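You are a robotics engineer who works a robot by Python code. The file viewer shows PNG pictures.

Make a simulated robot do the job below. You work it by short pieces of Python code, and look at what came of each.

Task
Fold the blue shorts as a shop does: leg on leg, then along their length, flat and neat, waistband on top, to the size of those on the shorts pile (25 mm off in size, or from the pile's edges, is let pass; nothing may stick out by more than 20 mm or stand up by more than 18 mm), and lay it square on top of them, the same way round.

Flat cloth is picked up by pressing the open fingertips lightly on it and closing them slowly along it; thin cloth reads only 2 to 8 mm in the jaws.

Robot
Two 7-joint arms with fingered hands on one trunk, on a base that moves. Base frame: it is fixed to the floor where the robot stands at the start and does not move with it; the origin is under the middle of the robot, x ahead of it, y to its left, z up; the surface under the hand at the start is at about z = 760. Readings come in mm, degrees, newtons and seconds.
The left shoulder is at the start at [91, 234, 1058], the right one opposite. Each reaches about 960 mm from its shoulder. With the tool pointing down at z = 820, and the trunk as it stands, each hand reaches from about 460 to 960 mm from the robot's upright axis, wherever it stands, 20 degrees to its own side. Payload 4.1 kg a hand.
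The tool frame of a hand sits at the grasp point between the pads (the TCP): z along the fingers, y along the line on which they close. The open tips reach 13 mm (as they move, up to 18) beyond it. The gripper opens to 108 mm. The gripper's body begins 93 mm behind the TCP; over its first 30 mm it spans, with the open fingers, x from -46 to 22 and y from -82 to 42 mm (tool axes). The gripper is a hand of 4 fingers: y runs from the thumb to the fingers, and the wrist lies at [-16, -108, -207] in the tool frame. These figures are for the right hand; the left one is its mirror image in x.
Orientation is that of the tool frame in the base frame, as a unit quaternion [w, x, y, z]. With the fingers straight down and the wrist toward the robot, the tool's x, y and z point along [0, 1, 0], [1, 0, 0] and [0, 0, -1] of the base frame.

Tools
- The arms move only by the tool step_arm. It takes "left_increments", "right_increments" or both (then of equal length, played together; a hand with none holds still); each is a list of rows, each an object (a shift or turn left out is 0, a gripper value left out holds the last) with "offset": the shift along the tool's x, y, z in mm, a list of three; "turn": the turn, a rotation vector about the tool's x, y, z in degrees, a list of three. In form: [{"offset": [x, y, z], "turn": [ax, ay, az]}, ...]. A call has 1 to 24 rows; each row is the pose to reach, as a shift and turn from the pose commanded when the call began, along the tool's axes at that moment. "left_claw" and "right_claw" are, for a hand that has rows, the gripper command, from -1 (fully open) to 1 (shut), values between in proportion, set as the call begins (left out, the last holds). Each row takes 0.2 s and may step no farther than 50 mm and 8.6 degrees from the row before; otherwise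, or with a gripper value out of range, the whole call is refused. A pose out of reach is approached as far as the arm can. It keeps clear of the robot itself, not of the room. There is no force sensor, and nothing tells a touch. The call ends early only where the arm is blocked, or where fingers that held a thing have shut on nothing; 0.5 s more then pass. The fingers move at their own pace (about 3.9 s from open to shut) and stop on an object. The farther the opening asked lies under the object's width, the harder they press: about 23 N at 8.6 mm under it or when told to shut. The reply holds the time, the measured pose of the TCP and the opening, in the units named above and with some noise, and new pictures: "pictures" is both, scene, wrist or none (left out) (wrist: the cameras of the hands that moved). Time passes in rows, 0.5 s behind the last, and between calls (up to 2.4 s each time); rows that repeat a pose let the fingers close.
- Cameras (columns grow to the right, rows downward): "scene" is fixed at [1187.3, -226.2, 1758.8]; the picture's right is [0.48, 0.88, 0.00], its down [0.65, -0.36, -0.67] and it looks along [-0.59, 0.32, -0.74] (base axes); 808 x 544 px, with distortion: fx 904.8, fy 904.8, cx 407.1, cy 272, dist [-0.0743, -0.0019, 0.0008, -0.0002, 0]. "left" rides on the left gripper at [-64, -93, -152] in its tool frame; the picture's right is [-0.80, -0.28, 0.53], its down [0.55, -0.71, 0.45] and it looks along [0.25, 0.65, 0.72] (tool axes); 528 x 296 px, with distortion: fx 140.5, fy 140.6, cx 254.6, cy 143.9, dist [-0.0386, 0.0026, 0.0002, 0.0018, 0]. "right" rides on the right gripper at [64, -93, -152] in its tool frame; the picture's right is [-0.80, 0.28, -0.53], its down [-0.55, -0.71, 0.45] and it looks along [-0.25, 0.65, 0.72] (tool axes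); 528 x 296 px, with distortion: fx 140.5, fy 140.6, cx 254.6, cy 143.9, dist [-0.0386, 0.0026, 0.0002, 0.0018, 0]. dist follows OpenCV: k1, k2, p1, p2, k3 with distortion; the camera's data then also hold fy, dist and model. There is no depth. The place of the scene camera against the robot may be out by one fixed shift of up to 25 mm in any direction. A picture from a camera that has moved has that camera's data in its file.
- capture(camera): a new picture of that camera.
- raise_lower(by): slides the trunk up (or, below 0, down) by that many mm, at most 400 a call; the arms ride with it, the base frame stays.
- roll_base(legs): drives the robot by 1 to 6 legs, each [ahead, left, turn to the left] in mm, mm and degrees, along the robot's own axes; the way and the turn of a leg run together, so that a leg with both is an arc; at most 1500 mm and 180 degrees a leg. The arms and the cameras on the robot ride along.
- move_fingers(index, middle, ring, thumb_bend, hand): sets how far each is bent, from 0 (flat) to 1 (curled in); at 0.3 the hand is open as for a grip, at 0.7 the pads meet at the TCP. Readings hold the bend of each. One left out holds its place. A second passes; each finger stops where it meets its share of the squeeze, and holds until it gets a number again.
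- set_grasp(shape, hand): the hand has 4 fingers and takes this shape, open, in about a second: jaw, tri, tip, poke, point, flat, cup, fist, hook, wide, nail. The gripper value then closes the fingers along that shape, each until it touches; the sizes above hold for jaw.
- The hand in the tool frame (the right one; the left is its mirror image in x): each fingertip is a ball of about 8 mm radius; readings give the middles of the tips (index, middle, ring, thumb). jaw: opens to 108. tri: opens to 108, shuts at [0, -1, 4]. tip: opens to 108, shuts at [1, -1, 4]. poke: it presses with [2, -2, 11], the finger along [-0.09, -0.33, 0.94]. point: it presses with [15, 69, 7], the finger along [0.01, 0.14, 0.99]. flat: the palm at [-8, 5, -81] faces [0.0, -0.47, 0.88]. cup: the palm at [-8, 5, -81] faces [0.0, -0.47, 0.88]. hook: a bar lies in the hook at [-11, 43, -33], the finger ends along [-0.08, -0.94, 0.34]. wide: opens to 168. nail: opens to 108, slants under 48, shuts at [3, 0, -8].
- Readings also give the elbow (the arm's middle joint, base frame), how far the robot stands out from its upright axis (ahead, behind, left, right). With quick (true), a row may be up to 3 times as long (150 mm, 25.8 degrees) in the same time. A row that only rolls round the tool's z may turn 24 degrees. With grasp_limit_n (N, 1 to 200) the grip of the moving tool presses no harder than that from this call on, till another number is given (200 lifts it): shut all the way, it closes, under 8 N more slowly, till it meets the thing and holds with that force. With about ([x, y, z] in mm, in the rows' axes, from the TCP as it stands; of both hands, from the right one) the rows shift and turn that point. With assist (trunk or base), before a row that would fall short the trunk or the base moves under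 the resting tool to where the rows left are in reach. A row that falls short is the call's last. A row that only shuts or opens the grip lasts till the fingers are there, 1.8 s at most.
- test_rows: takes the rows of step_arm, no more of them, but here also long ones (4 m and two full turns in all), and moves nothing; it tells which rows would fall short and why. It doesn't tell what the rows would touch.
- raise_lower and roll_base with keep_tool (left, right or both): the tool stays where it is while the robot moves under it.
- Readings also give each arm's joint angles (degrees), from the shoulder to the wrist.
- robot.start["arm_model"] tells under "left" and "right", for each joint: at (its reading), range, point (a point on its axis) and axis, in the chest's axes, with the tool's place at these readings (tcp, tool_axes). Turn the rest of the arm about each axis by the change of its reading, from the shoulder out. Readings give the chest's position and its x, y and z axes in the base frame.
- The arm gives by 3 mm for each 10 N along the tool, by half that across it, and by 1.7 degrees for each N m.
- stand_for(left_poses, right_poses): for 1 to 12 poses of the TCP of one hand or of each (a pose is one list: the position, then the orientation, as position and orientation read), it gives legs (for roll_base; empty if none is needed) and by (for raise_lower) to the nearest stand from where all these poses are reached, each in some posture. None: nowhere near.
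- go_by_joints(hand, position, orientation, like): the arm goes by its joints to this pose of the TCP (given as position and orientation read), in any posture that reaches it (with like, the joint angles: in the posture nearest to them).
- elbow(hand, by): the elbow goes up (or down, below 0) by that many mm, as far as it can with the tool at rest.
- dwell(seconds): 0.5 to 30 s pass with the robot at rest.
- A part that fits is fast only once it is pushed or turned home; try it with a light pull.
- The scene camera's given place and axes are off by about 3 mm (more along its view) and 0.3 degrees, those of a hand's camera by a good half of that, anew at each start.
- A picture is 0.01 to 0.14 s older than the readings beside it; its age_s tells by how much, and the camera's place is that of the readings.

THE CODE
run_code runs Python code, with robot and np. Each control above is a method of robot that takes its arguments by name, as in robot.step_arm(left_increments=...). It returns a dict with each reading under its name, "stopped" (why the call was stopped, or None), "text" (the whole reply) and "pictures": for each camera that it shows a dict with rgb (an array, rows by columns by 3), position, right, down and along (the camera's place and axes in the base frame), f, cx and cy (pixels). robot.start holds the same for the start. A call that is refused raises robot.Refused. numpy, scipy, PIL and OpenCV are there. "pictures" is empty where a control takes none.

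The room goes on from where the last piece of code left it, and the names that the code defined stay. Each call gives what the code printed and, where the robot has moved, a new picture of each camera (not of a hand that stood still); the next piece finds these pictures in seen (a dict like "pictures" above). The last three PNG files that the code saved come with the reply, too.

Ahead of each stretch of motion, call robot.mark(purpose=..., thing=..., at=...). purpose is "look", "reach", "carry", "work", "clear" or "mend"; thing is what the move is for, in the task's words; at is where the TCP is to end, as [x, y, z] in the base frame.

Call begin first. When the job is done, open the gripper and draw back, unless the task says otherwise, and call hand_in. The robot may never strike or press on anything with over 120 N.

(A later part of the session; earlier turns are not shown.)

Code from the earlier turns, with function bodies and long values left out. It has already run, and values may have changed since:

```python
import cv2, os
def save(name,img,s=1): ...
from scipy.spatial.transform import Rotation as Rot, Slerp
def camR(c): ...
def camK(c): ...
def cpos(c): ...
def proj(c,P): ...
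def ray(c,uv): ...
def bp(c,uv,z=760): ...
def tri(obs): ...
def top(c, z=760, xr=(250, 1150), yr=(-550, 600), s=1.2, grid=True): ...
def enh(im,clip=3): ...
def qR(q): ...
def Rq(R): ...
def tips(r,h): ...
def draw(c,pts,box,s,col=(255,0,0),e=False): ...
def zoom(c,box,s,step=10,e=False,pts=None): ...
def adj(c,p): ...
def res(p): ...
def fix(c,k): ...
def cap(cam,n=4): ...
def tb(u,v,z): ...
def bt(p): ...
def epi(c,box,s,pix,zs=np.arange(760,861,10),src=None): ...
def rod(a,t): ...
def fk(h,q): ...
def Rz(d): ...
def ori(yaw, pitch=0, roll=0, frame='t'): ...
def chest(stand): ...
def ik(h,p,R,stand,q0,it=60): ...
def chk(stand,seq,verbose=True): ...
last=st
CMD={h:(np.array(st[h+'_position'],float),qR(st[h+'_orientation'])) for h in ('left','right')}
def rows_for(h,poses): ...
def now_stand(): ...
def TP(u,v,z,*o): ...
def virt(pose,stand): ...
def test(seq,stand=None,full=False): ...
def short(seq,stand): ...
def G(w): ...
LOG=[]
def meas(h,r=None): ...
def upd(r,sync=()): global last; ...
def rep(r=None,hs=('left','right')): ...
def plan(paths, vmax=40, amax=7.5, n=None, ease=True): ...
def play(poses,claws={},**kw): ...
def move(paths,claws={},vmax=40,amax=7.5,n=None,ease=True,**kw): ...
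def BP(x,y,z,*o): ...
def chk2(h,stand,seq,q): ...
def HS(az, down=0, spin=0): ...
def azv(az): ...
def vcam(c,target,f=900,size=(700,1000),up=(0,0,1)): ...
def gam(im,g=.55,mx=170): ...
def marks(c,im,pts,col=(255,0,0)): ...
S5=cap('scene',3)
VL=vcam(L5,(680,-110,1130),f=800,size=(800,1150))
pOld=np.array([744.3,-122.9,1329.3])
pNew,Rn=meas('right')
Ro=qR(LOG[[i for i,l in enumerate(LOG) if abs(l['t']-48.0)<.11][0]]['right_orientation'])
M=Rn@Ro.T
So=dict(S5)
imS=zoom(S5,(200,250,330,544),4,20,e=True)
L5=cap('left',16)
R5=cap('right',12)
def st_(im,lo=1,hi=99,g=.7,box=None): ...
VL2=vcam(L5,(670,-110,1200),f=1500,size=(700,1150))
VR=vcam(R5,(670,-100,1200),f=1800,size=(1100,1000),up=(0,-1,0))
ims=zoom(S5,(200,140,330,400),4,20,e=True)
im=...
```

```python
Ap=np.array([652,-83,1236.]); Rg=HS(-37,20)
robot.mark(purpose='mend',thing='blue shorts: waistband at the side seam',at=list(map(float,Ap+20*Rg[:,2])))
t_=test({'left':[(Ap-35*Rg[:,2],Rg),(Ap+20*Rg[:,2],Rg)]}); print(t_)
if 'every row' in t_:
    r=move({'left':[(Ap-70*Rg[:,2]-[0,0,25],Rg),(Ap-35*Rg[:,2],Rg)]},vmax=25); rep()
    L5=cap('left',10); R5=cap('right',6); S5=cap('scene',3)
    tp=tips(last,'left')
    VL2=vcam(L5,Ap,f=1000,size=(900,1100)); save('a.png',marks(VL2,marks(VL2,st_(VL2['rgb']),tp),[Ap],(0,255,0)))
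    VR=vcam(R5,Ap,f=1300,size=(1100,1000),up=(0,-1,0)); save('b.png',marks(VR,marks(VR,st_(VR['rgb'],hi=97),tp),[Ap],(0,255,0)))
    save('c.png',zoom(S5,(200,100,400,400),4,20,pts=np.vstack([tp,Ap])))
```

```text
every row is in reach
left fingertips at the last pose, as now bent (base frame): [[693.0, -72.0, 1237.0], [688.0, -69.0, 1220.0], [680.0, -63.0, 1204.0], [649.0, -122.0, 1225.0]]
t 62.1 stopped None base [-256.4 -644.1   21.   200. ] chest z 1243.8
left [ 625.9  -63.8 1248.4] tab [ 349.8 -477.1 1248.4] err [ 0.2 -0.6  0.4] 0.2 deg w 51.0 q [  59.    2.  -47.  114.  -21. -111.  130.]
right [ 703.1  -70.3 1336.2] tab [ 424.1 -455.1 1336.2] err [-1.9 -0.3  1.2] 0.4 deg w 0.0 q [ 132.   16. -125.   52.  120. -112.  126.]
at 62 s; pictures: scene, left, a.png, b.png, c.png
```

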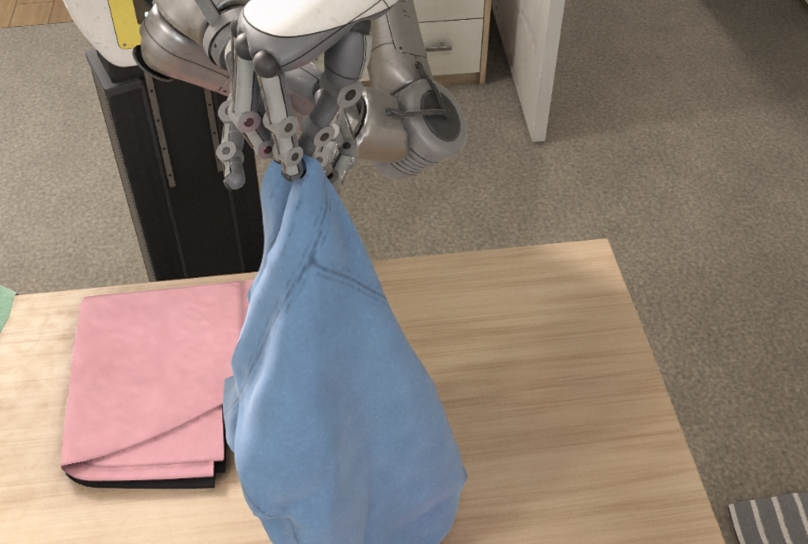

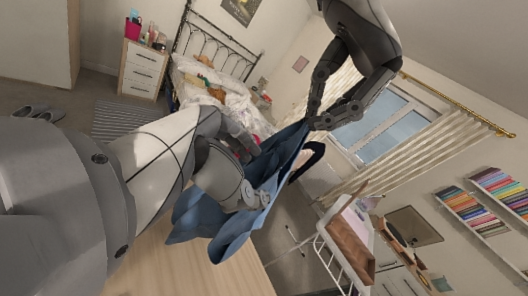

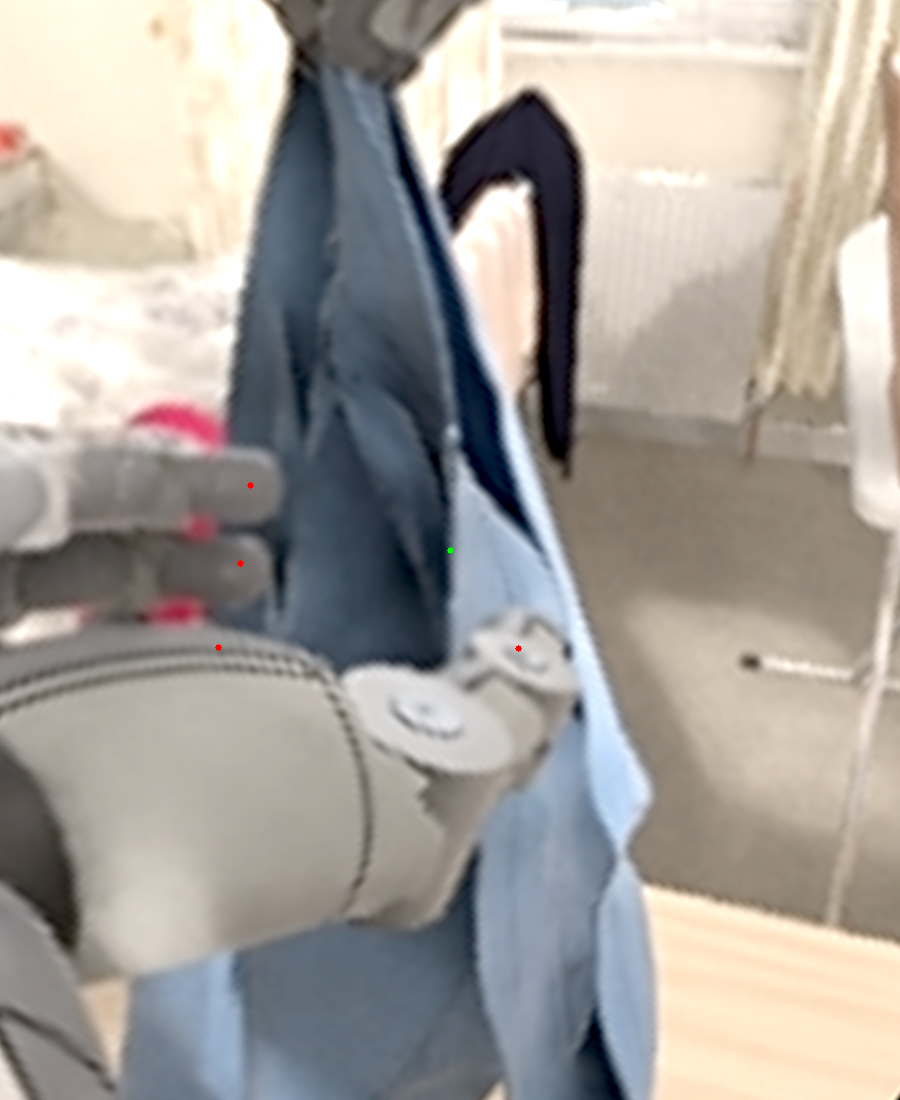

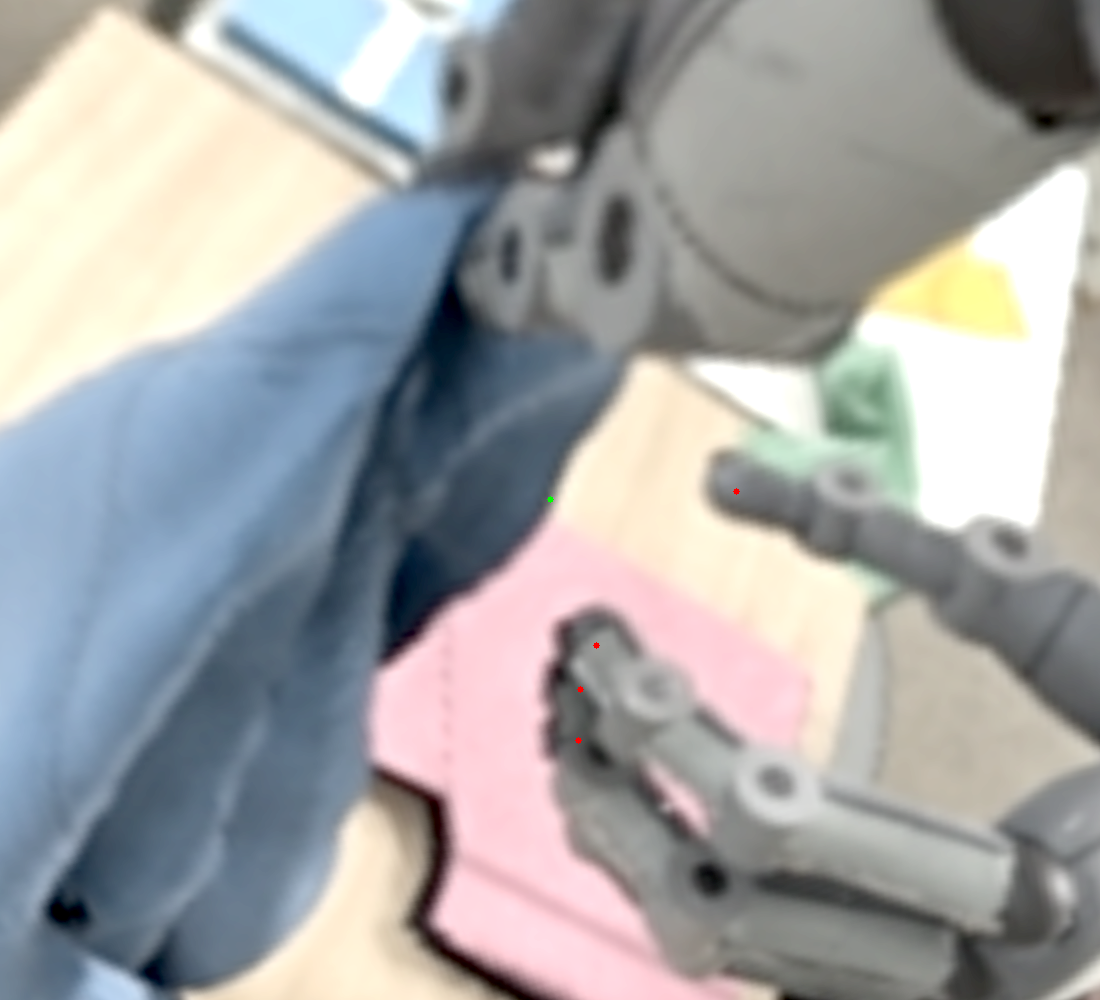

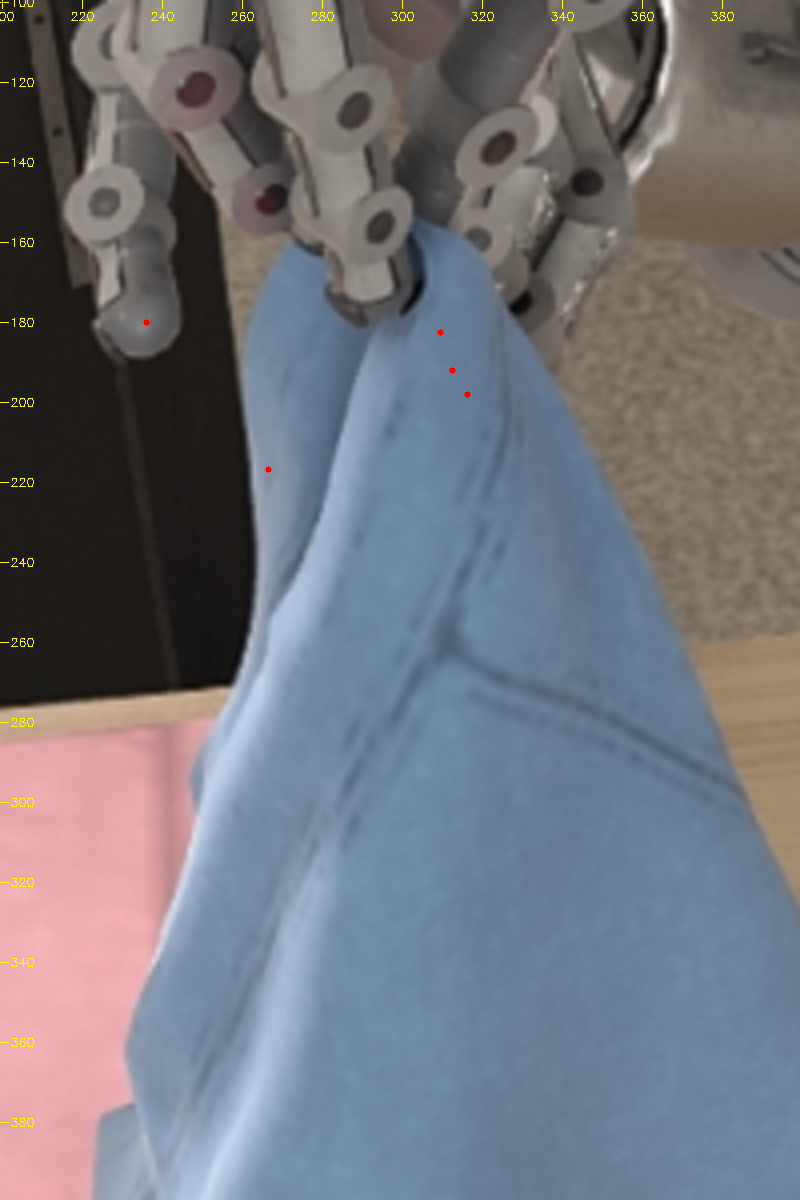

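```python
Bk=tri([(VL,(468,668)),(VL2,(622,855))]); print('kink',Bk)
print('bulge',tri([(VL,(478,610)),(VL2,(650,795)),(S5,(231.5,362))]))
VL3=vcam(L5,(660,-110,1080),f=1000,size=(800,1000)); save('a.png',st_(VL3['rgb']))
im=st_(VL3['rgb']); d=ray(VL,(465,932)); P=np.array([cpos(VL)+d*t for t in np.arange(300,461,20)]); im=marks(VL3,im,P); print(P.round(0)); save('a.png',im)
print('centre',tri([(S5,(311,262)),(VR,(128,385))]))
print('mark',[ (bp(VL2,(452,432),z).round(0),proj(VR,bp(VL2,(452,432),z)).round(0),proj(S5,bp(VL2,(452,432),z)).round(0)) for z in (1250,1256,1262)])
```

```text
kink (array([ 690.28, -145.46, 1078.09]), [np.float64(0.7), np.float64(0.7)])
bulge (array([ 683.77, -146.95, 1111.57]), [np.float64(3.3), np.float64(4.2), np.float64(1.9)])
[[ 598. -106. 1030.]
 [ 611. -112. 1016.]
 [ 624. -118. 1002.]
 [ 636. -124.  987.]
 [ 649. -129.  973.]
 [ 662. -135.  959.]
 [ 675. -141.  945.]
 [ 688. -147.  930.]
 [ 700. -153.  916.]]
centre (array([ 744.05,  -77.85, 1261.7 ]), [np.float64(5.5), np.float64(5.5)])
mark [(array([ 680.,  -86., 1250.]), array([[457., 433.]]), array([[275., 228.]])), (array([ 669.,  -85., 1256.]), array([[518., 437.]]), array([[270., 213.]])), (array([ 658.,  -84., 1262.]), array([[579., 440.]]), array([[265., 199.]]))]
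at 62 s; pictures: a.png
```

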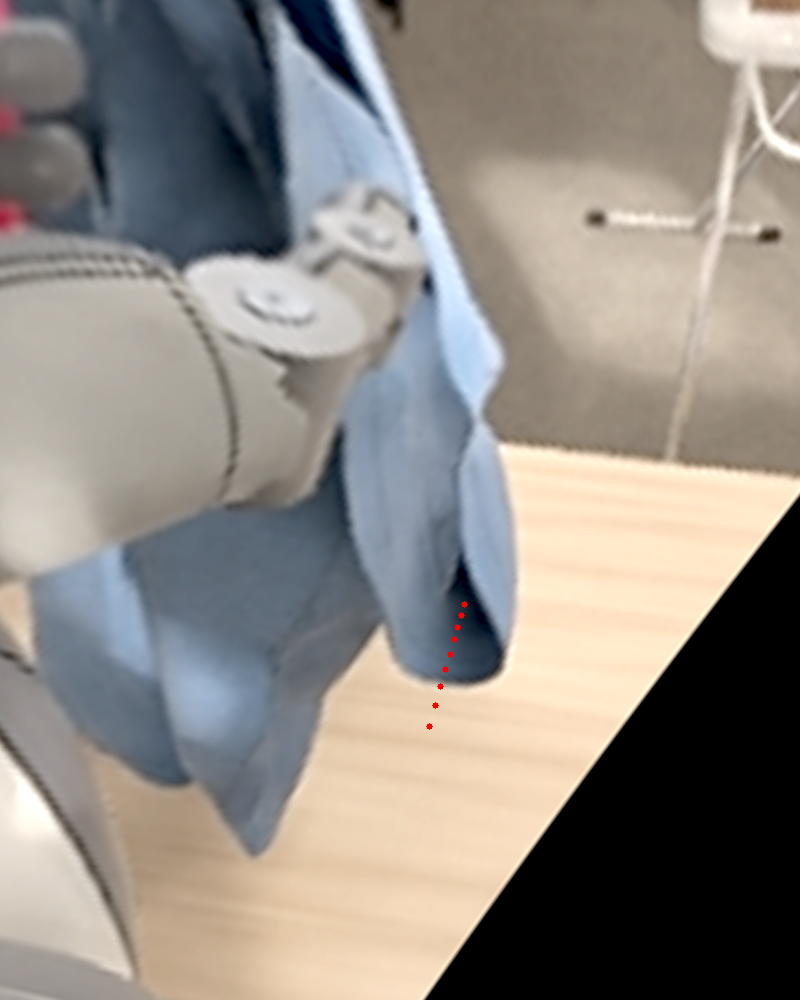

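```python
Ap=np.array([654,-83,1243.]); g=Ap+20*Rg[:,2]
robot.mark(purpose='mend',thing='blue shorts: waistband at the side seam',at=list(map(float,g)))
r=move({'left':[(g,Rg)]},{'left':G(40)},vmax=18)
r=play({'left':[(g,Rg)]*2},{'left':1}); rep(); print(r['left_fingertips'])
L5=cap('left',5); R5=cap('right',4); S5=cap('scene',2)
tp=tips(last,'left')
VL2=vcam(L5,Ap,f=1000,size=(900,1100)); save('a.png',marks(VL2,st_(VL2['rgb']),tp))
VR=vcam(R5,Ap,f=1300,size=(1100,1000),up=(0,-1,0)); save('b.png',marks(VR,st_(VR['rgb'],hi=97),tp))
save('c.png',zoom(S5,(200,100,400,400),4,20,pts=tp))
```

```text
t 66.8 stopped None base [-256.4 -644.1   21.   200. ] chest z 1243.3
left [ 669.5  -94.5 1236. ] tab [ 401.6 -489.9 1236. ] err [ 0.5 -0.2 -0.2] 0.2 deg w 0.0 q [  61.    1.  -47.  104.  -20. -103.  134.]
right [ 703.1  -70.4 1336. ] tab [ 424.1 -455.2 1336. ] err [-1.9 -0.4  1. ] 0.3 deg w 0.0 q [ 132.   16. -125.   52.  120. -112.  126.]
[[-11.6, 2.7, 5.2], [7.2, 5.6, 5.6], [27.8, -0.3, 0.2], [-0.7, -7.6, 3.4]]
at 68 s; pictures: scene, left, a.png, b.png, c.png
```

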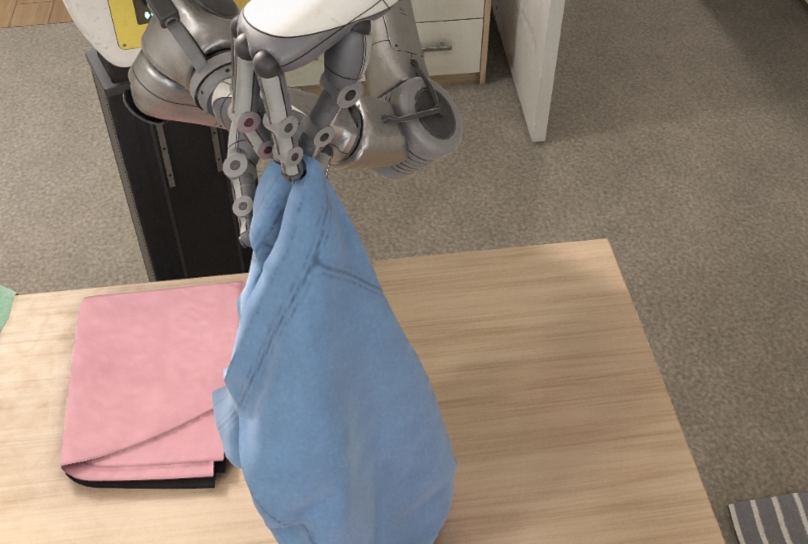

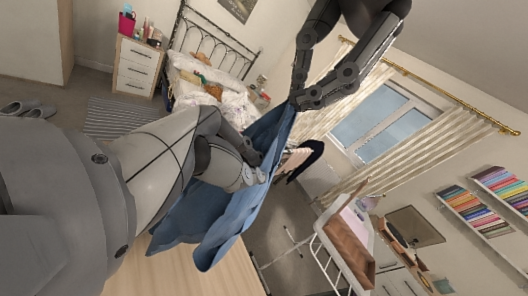

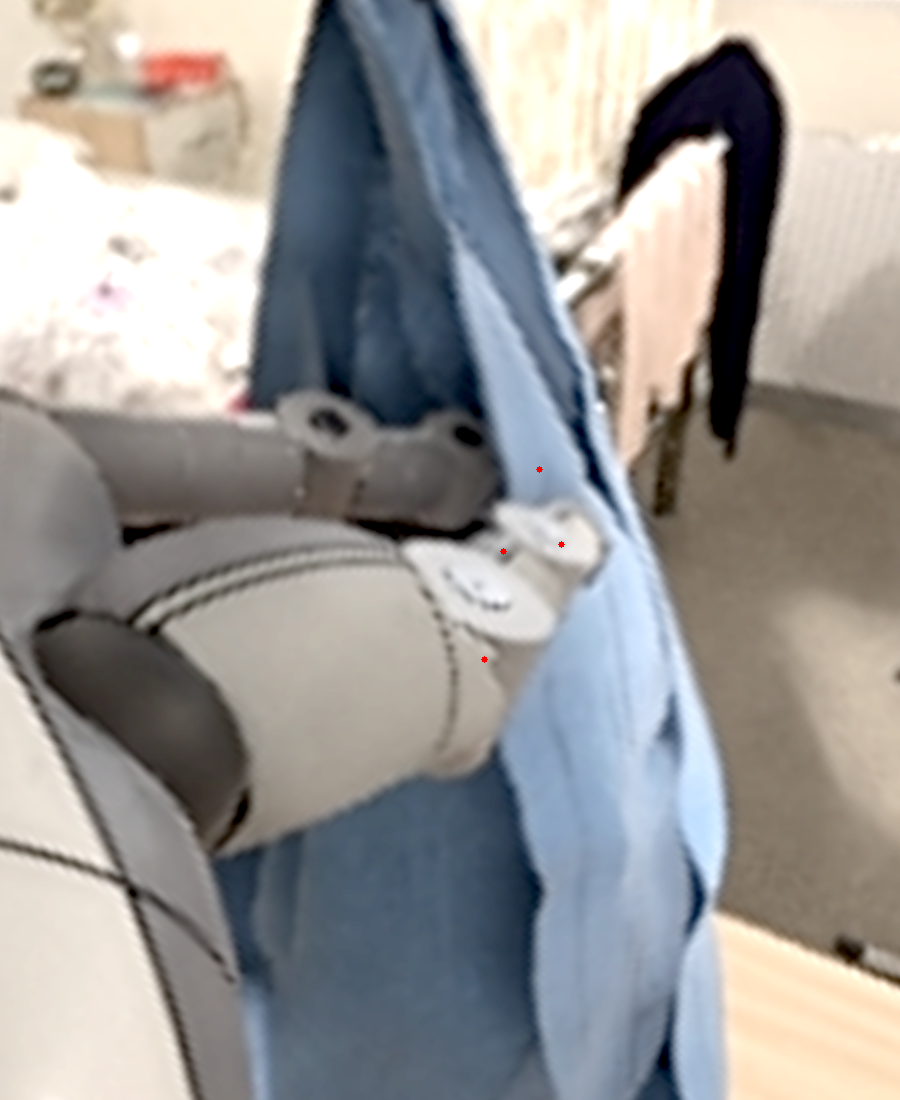

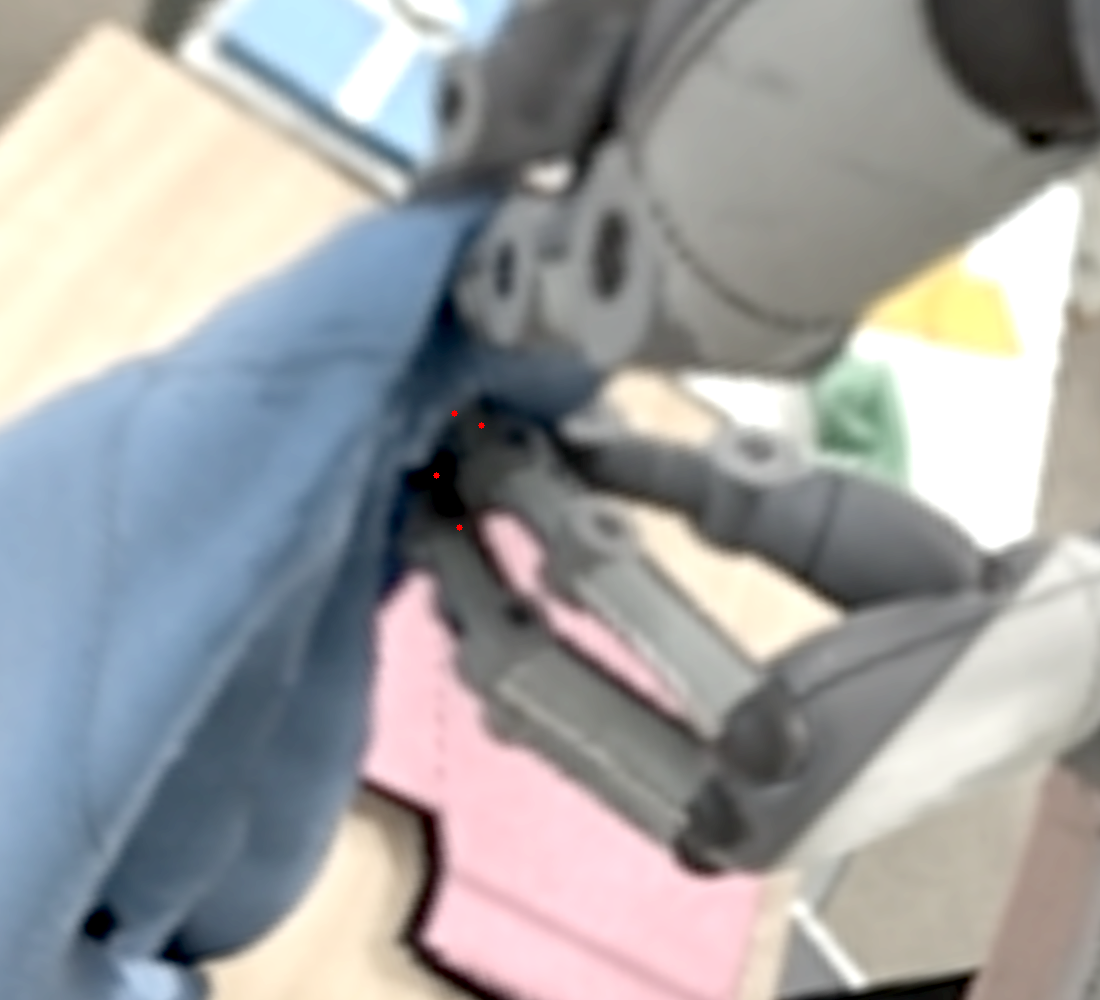

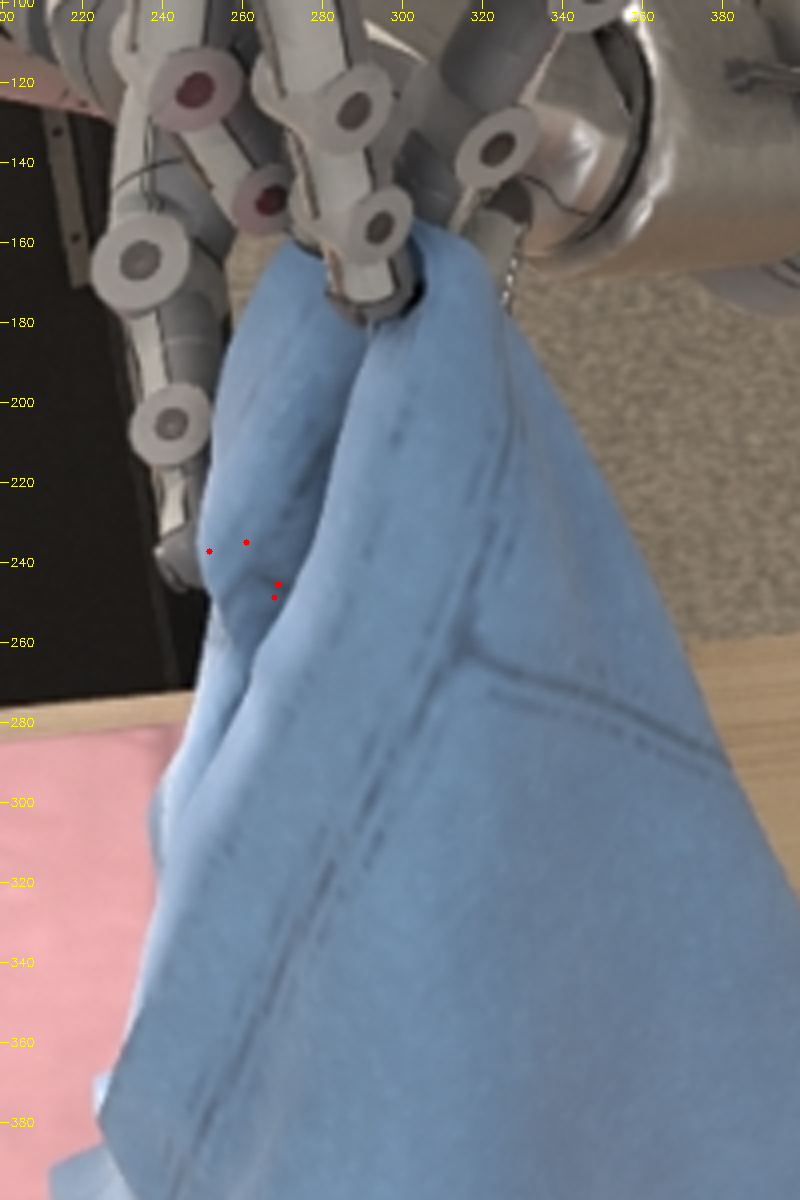

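```python
for stand in [(-310,-320,0,200),(-310,-320,0,100),(-300,-280,-10,150),(-330,-350,5,150)]:
    lay={'left':[(470,-400,1400,40,0,-10),(510,-490,1240,0,0,-25),(510,-340,1090,0,0,-25),(510,-190,940,0,0,-35),(510,-45,800,0,0,-45)],
         'right':[(380,-700,1250,10,0,0),(160,-490,1240,70,10),(160,-340,1090,80,0),(160,-190,940,85,0),(160,-45,780,85,0)]}
    print(stand,short(lay,stand))
```

```text
(-310, -320, 0, 200) {'l': 'row 1, 2, 3, 4, 5 (row 1: the arm would meet the other arm; short by 138.0 mm and 43.0 degrees; another postur', 'r': 'row 1 (row 1: the arm would meet the other arm; short by 209.0 mm and 64.0 degrees; the last pose is in reach '}
(-310, -320, 0, 100) {'l': 'row 1, 2 (row 1: the arm would meet the other arm; short by 200.0 mm and 43.0 degrees; another posture of the ', 'r': 'row 1 (row 1: the arm would meet the other arm; short by 202.0 mm and 64.0 degrees; the last pose is in reach '}
(-300, -280, -10, 150) {'l': 'row 1 (row 1: the arm would meet the other arm; short by 182.0 mm and 42.0 degrees; another posture of the arm', 'r': 'row 1, 4 (row 1: the arm would meet the other arm; short by 157.0 mm and 74.0 degrees; the last pose is in rea'}
(-330, -350, 5, 150) {'l': 'row 1, 2, 5 (row 1: the arm would meet the other arm; short by 173.0 mm and 44.0 degrees; the last pose is in ', 'r': 'row 1 (row 1: the arm would meet the other arm; short by 223.0 mm and 61.0 degrees; the last pose is in reach '}
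at 68 s; pictures: scene
```

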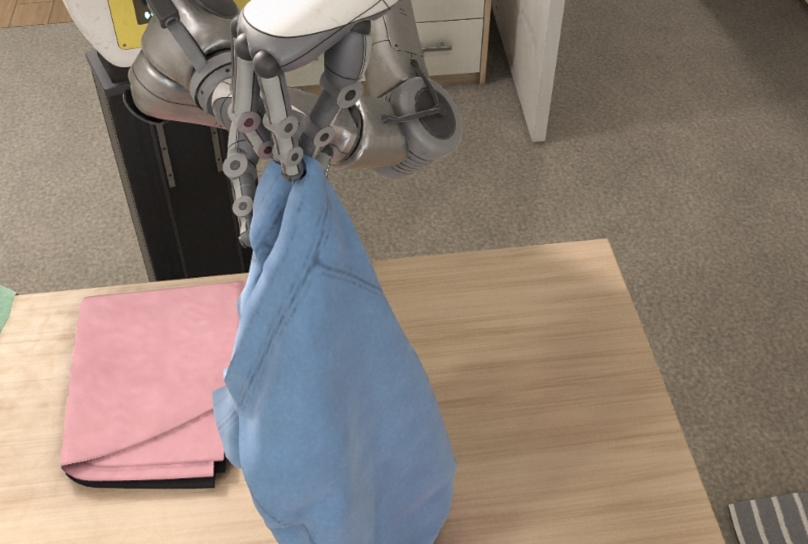

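```python
robot.mark(purpose='mend',thing='blue shorts: pass them to the left hand',at=[715,-150,1290])
pa={'right':[BP(715,-115,1325,-80,10),BP(718,-150,1285,-70,10)]}
t_=test(pa); print(t_)
if 'every row' in t_:
    r=move(pa,vmax=18); rep(); print(r['left_fingertips'])
    L5=cap('left',3); R5=cap('right',3); S5=cap('scene',2)
    tp=tips(last,'left')
    VL2=vcam(L5,Ap,f=700,size=(800,900)); save('a.png',marks(VL2,st_(VL2['rgb']),tp))
    VR=vcam(R5,Ap,f=700,size=(900,800),up=(0,-1,0)); save('b.png',marks(VR,st_(VR['rgb'],hi=97),tp))
    save('c.png',zoom(S5,(120,100,400,400),3,20,pts=tp))
```

```text
every row is in reach
right fingertips at the last pose, as now bent (base frame): [[729.0, -153.0, 1281.0], [708.0, -159.0, 1281.0], [691.0, -160.0, 1285.0], [716.0, -145.0, 1282.0]]
t 70.0 stopped None base [-256.4 -644.1   21.   200. ] chest z 1244.4
left [ 669.5  -94.7 1236.1] tab [ 401.7 -490.1 1236.1] err [ 0.5 -0.4 -0.1] 0.2 deg w 0.0 q [  60.    1.  -47.  104.  -20. -103.  134.]
right [ 716.  -149.4 1285.5] tab [ 464.9 -524.1 1285.5] err [-2.   0.6  0.5] 0.1 deg w 0.0 q [ 136.   33. -128.   84.  108.  -88.  124.]
[[-11.6, 2.7, 5.2], [7.2, 5.6, 5.6], [27.8, -0.3, 0.2], [-0.7, -7.6, 3.4]]
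at 72 s; pictures: scene, right, a.png, b.png, c.png
```

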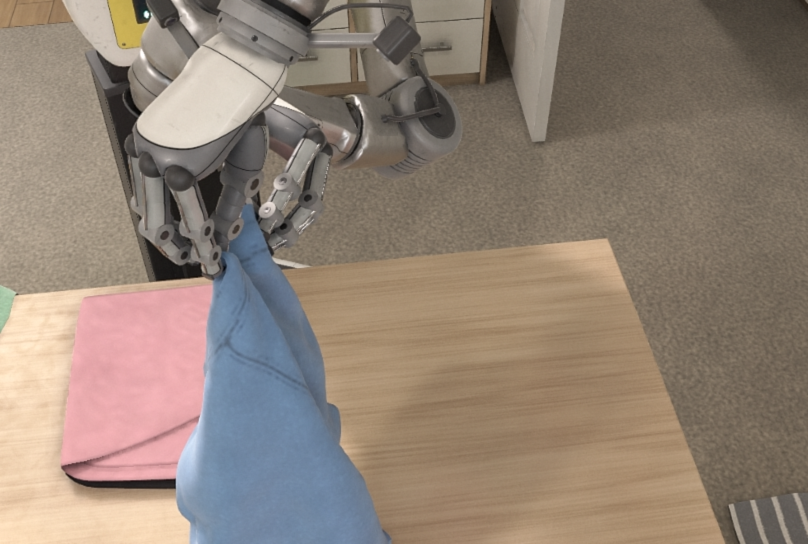

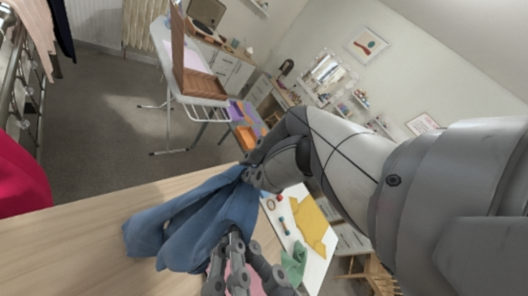

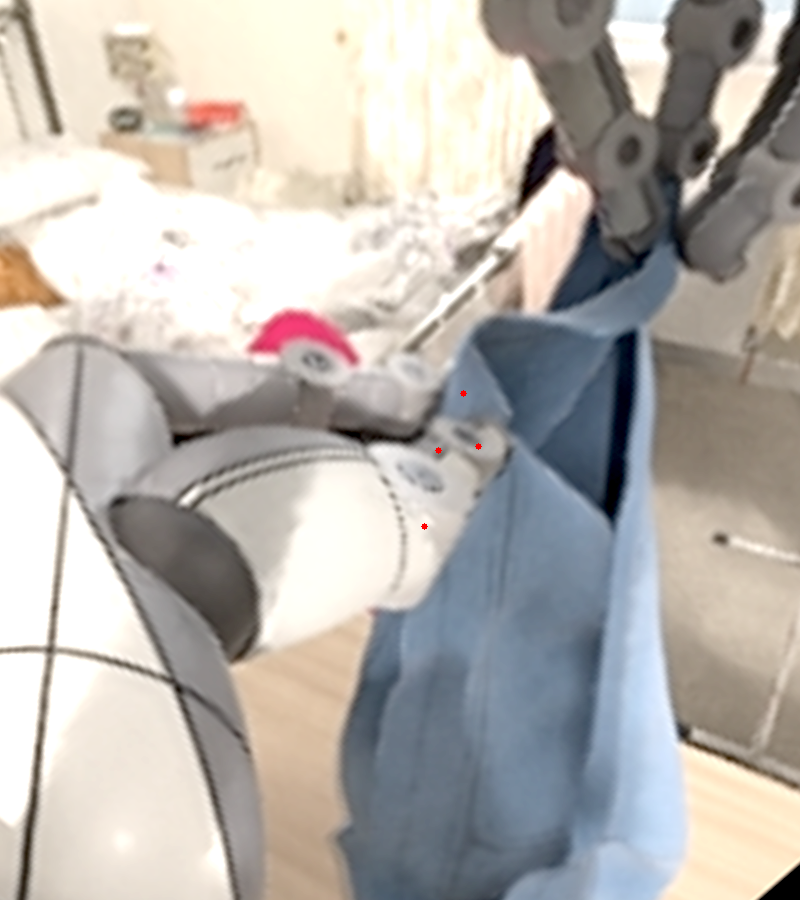

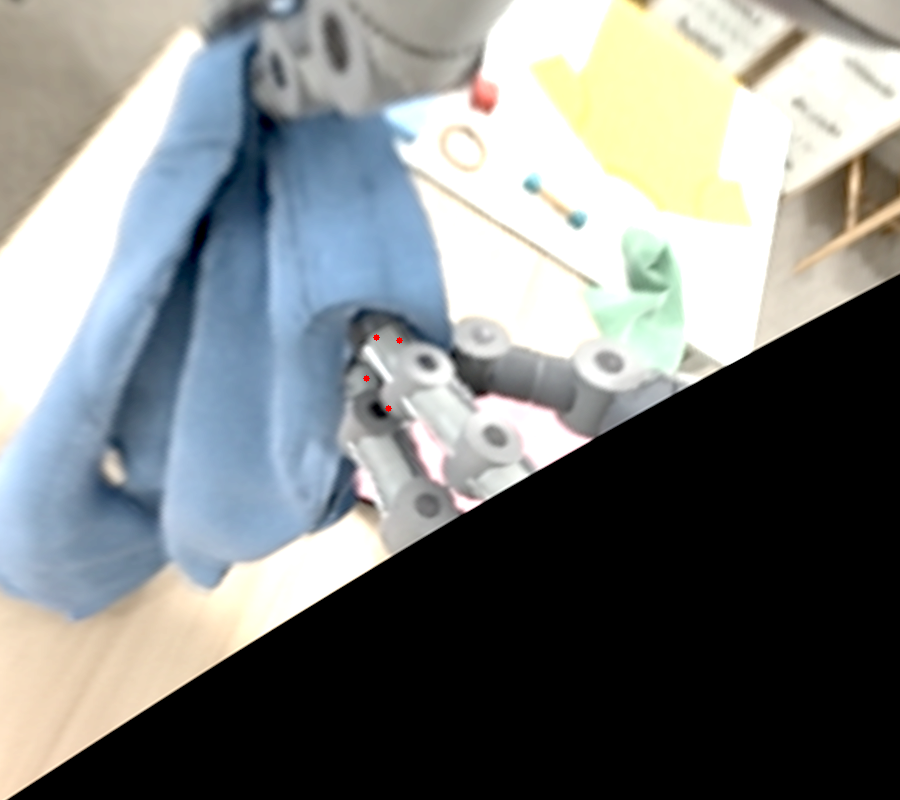

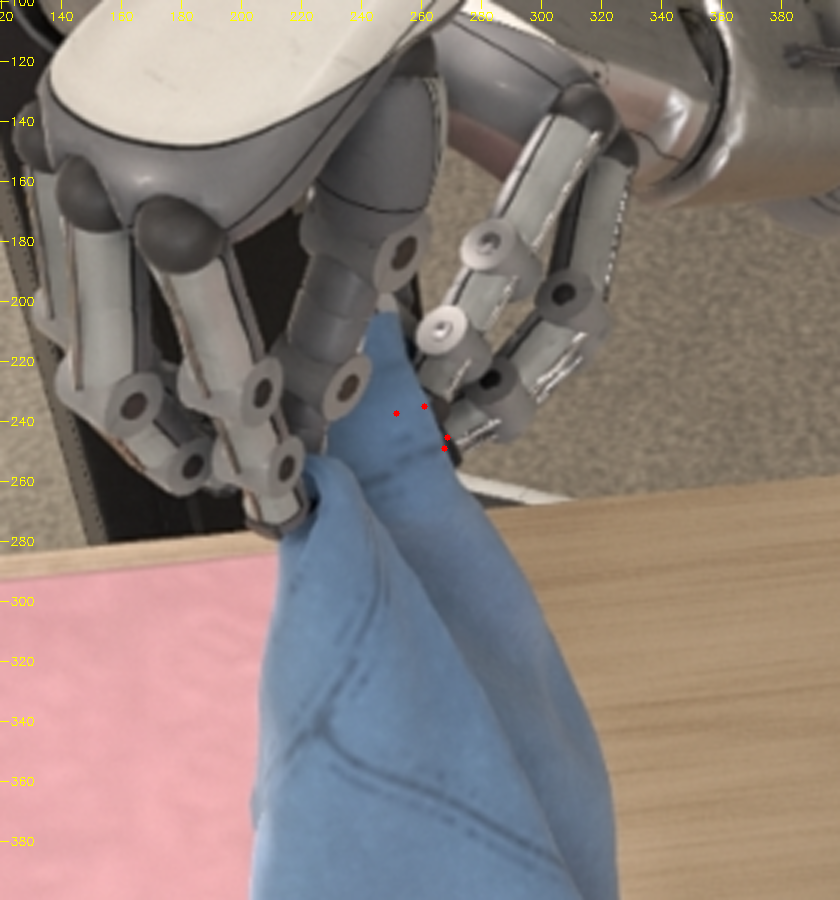

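```python
pa={'right':[BP(735,-190,1300,-55,10),BP(690,-270,1260,10,5,-15),BP(580,-210,1180,70,0,-40),BP(527,-80,1110,115,0,-60)],
    'left':[(np.array([671,-90,1240.]),Rg),(np.array([690,-20,1320.]),HS(-45,42)),(np.array([715,25,1390.]),HS(-58,65)),(np.array([720,40,1410.]),HS(-65,78))]}
t_=test(pa); print(t_)
P=plan(pa,vmax=30,amax=7.8); print(len(P['left']))
print(test({h:P[h][1::2] for h in P}))
```

```text
every row is in reach
left fingertips at the last pose, as now bent (base frame): [[727.0, 30.0, 1408.0], [722.0, 47.0, 1404.0], [708.0, 63.0, 1405.0], [713.0, 34.0, 1407.0]]
right fingertips at the last pose, as now bent (base frame): [[523.0, -75.0, 1098.0], [533.0, -71.0, 1117.0], [538.0, -73.0, 1133.0], [530.0, -85.0, 1108.0]]
27
every row is in reach
left fingertips at the last pose, as now bent (base frame): [[727.0, 30.0, 1408.0], [721.0, 46.0, 1404.0], [708.0, 63.0, 1404.0], [713.0, 34.0, 1406.0]]
right fingertips at the last pose, as now bent (base frame): [[525.0, -85.0, 1103.0], [536.0, -82.0, 1121.0], [542.0, -84.0, 1138.0], [532.0, -95.0, 1113.0]]
at 72 s; pictures: scene
```

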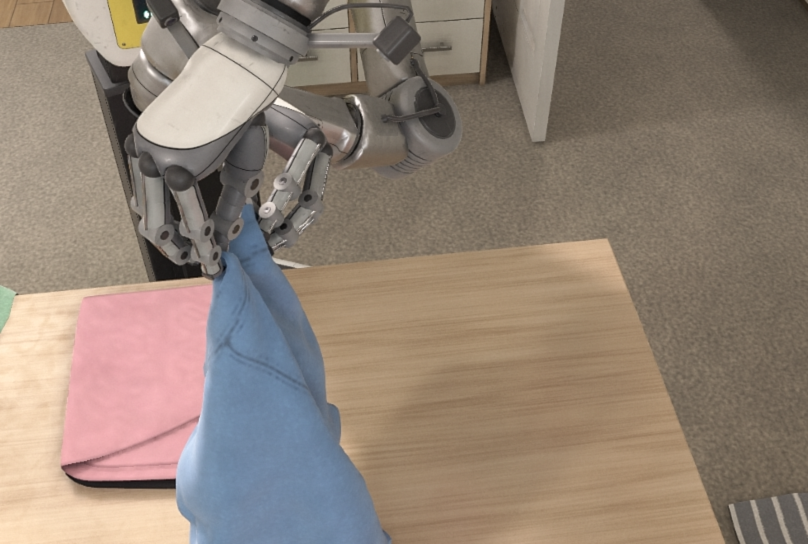

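```python
robot.mark(purpose='mend',thing='blue shorts: take the other side seam of the waistband',at=[527,-80,1110])
P={h:[CMD[h]]*4+P[h] for h in P}
r=play(P,{'right':G(56)}); rep(); print(r['left_fingertips'])
L5=cap('left',1); R5=cap('right',1); S5=cap('scene',1)
L5=cap('left',4); R5=cap('right',8); S5=cap('scene',2)
VR=vcam(R5,(690,20,1080),f=600,size=(900,1100)); save('a.png',st_(VR['rgb'],hi=97))
save('b.png',zoom(L5,(230,100,480,296),5,20,e=True)); save('c.png',zoom(S5,(250,0,650,544),2,20,e=True))
```

```text
t 80.9 stopped None base [-256.5 -644.2   21.   200. ] chest z 1243.4
left [ 719.3   39.5 1409.9] tab [ 399.3 -347.  1409.9] err [-0.7 -0.5 -0.1] 0.5 deg w 0.0 q [ 111.   34.  -60.   77.   71. -104.   90.]
right [ 525.   -80.4 1111.1] tab [ 261.8 -529.2 1111.1] err [-2.  -0.4  1.1] 0.4 deg w 56.0 q [ 72.  82. -91. 135. -17.  -3.  26.]
[[-11.6, 2.7, 5.2], [7.2, 5.6, 5.6], [27.8, -0.3, 0.2], [-0.7, -7.6, 3.4]]
at 85 s; pictures: scene, right, left, a.png, b.png, c.png
```

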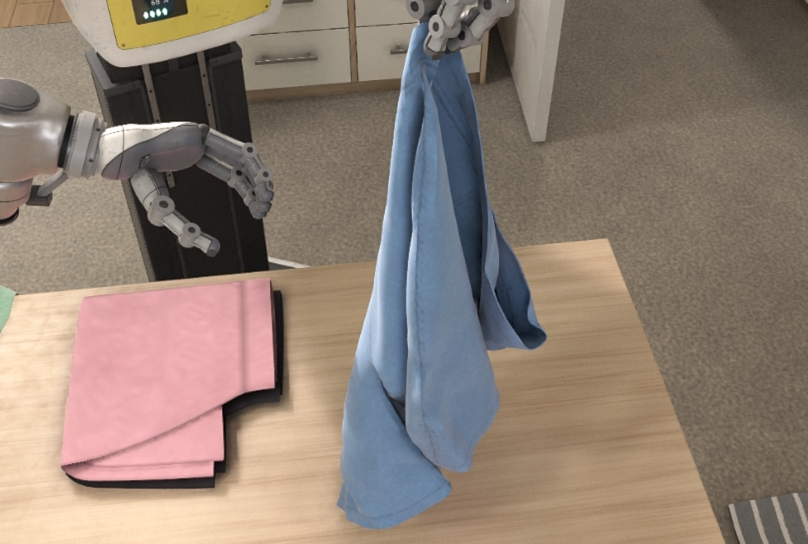

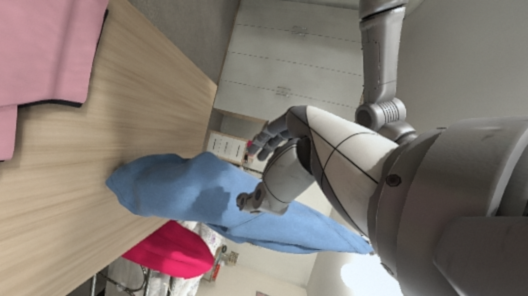

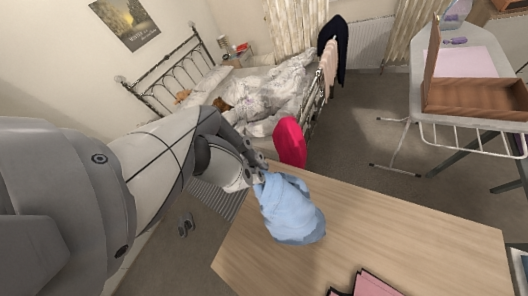

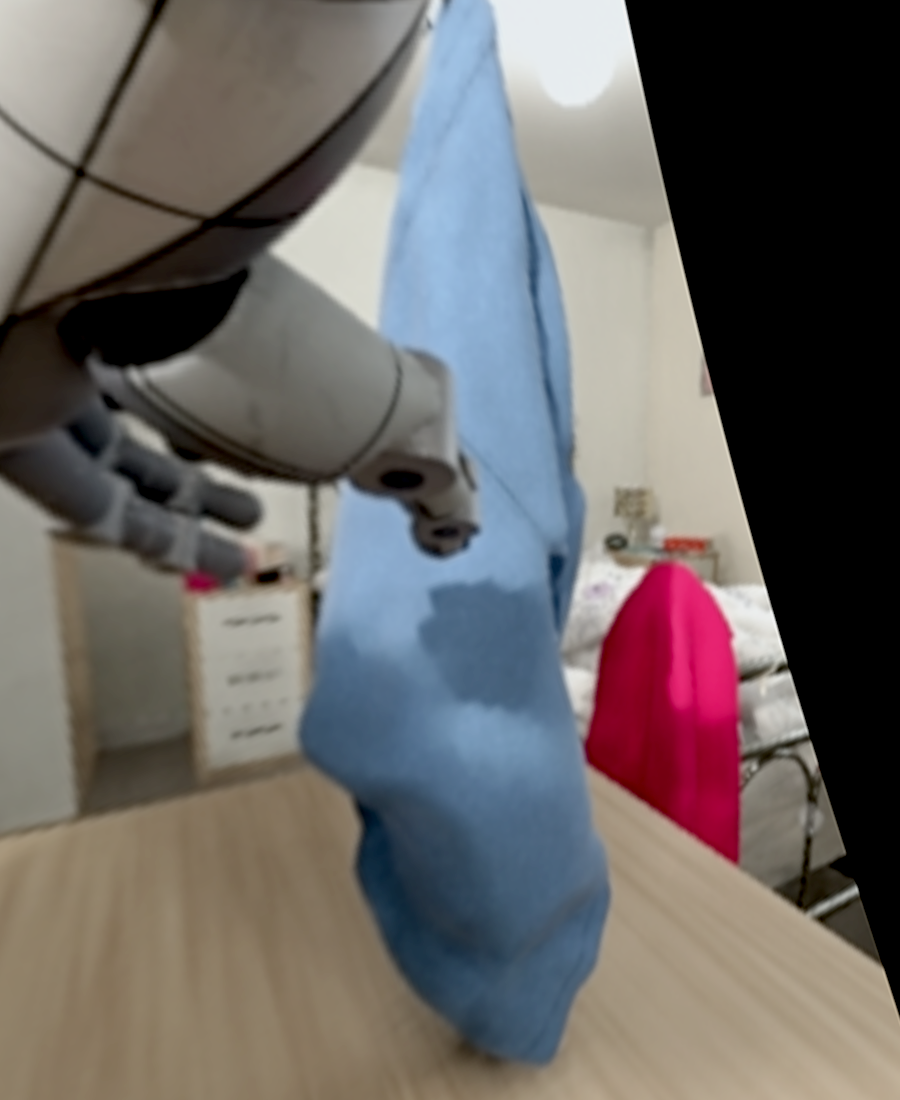

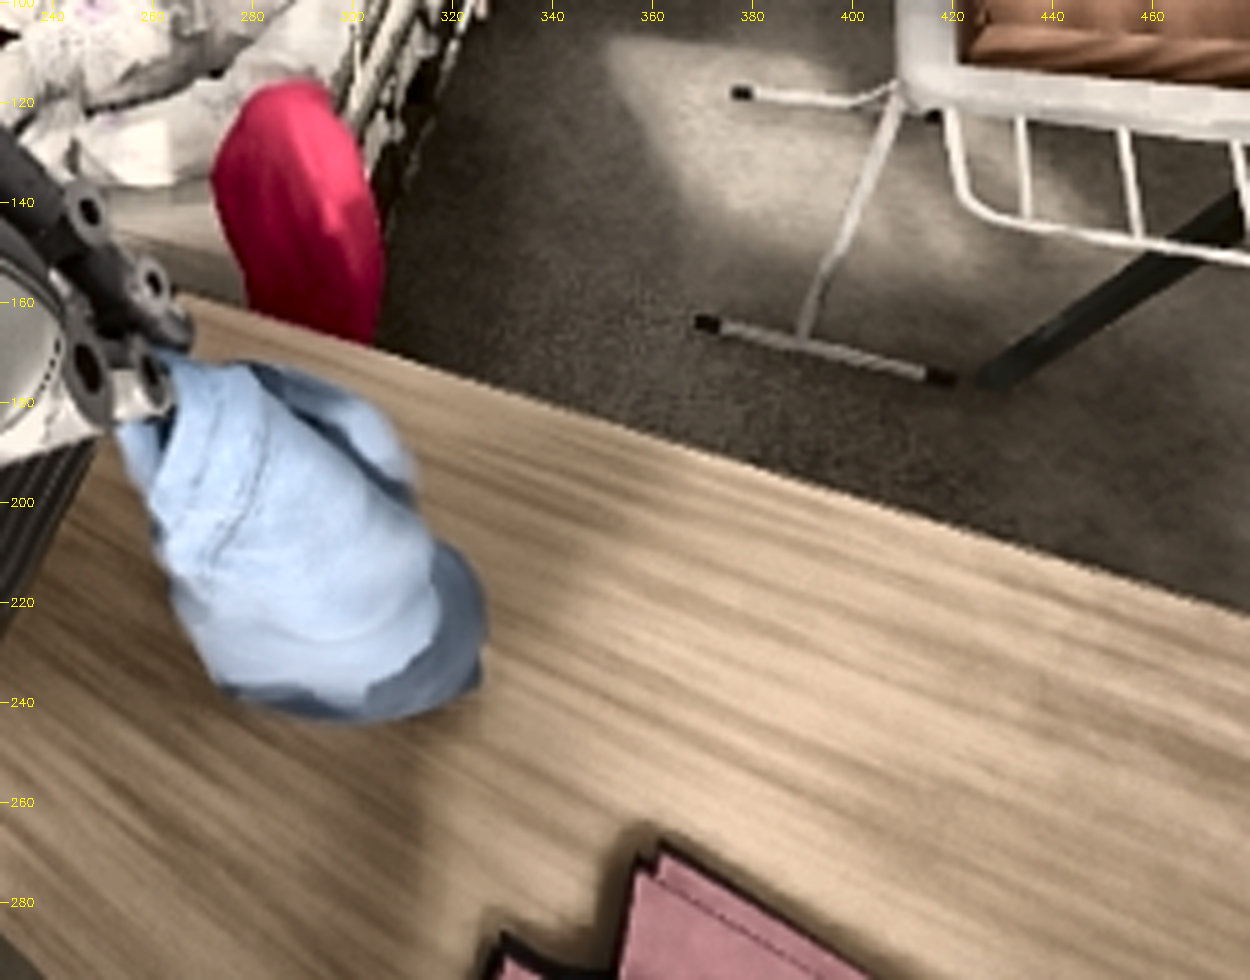

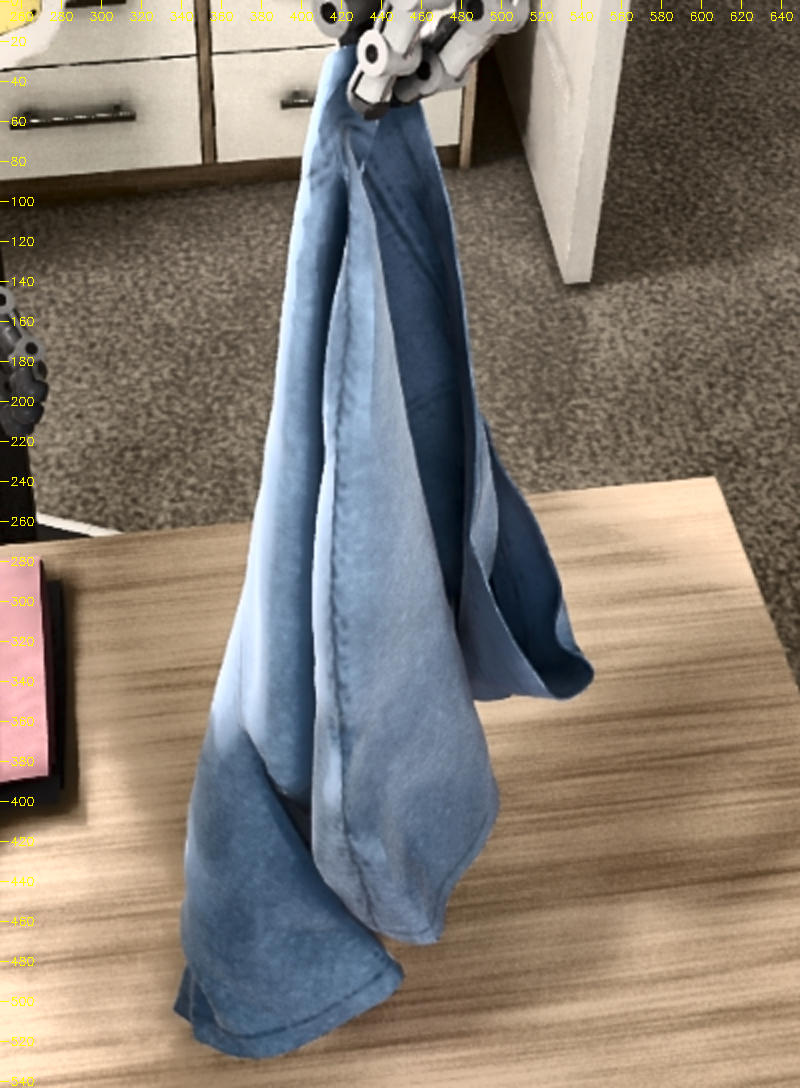

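```python
for z in (1020,1040,1060): print(bp(S5,(540,345),z).round(0), proj(VR,bp(S5,(540,345),z)).round(0))
save('a.png',zoom(S5,(440,180,580,380),6,20,e=True))
for pos in [(650,80,1410),(600,100,1410),(620,120,1370),(600,120,1330)]:
  for yaw,pit in [(-110,10),(-110,25),(-125,10)]:
    print(pos,yaw,pit,short({'left':[BP(690,70,1410,-40,10),BP(*pos,yaw,pit)]},None))
```

```text
[ 746.  155. 1020.] [[379. 597.]]
[ 758.  144. 1040.] [[397. 574.]]
[ 769.  133. 1060.] [[415. 550.]]
(650, 80, 1410) -110 10 {}
(650, 80, 1410) -110 25 {}
(650, 80, 1410) -125 10 {'l': 'row 2 (row 2: joint 6 at its end (1 is at the shoulder); short by 3.0 mm and 7.0 degrees; the last pose is in '}
(600, 100, 1410) -110 10 {}
(600, 100, 1410) -110 25 {}
(600, 100, 1410) -125 10 {}
(620, 120, 1370) -110 10 {}
(620, 120, 1370) -110 25 {}
(620, 120, 1370) -125 10 {}
(600, 120, 1330) -110 10 {}
(600, 120, 1330) -110 25 {}
(600, 120, 1330) -125 10 {}
at 85 s; pictures: scene, a.png
```

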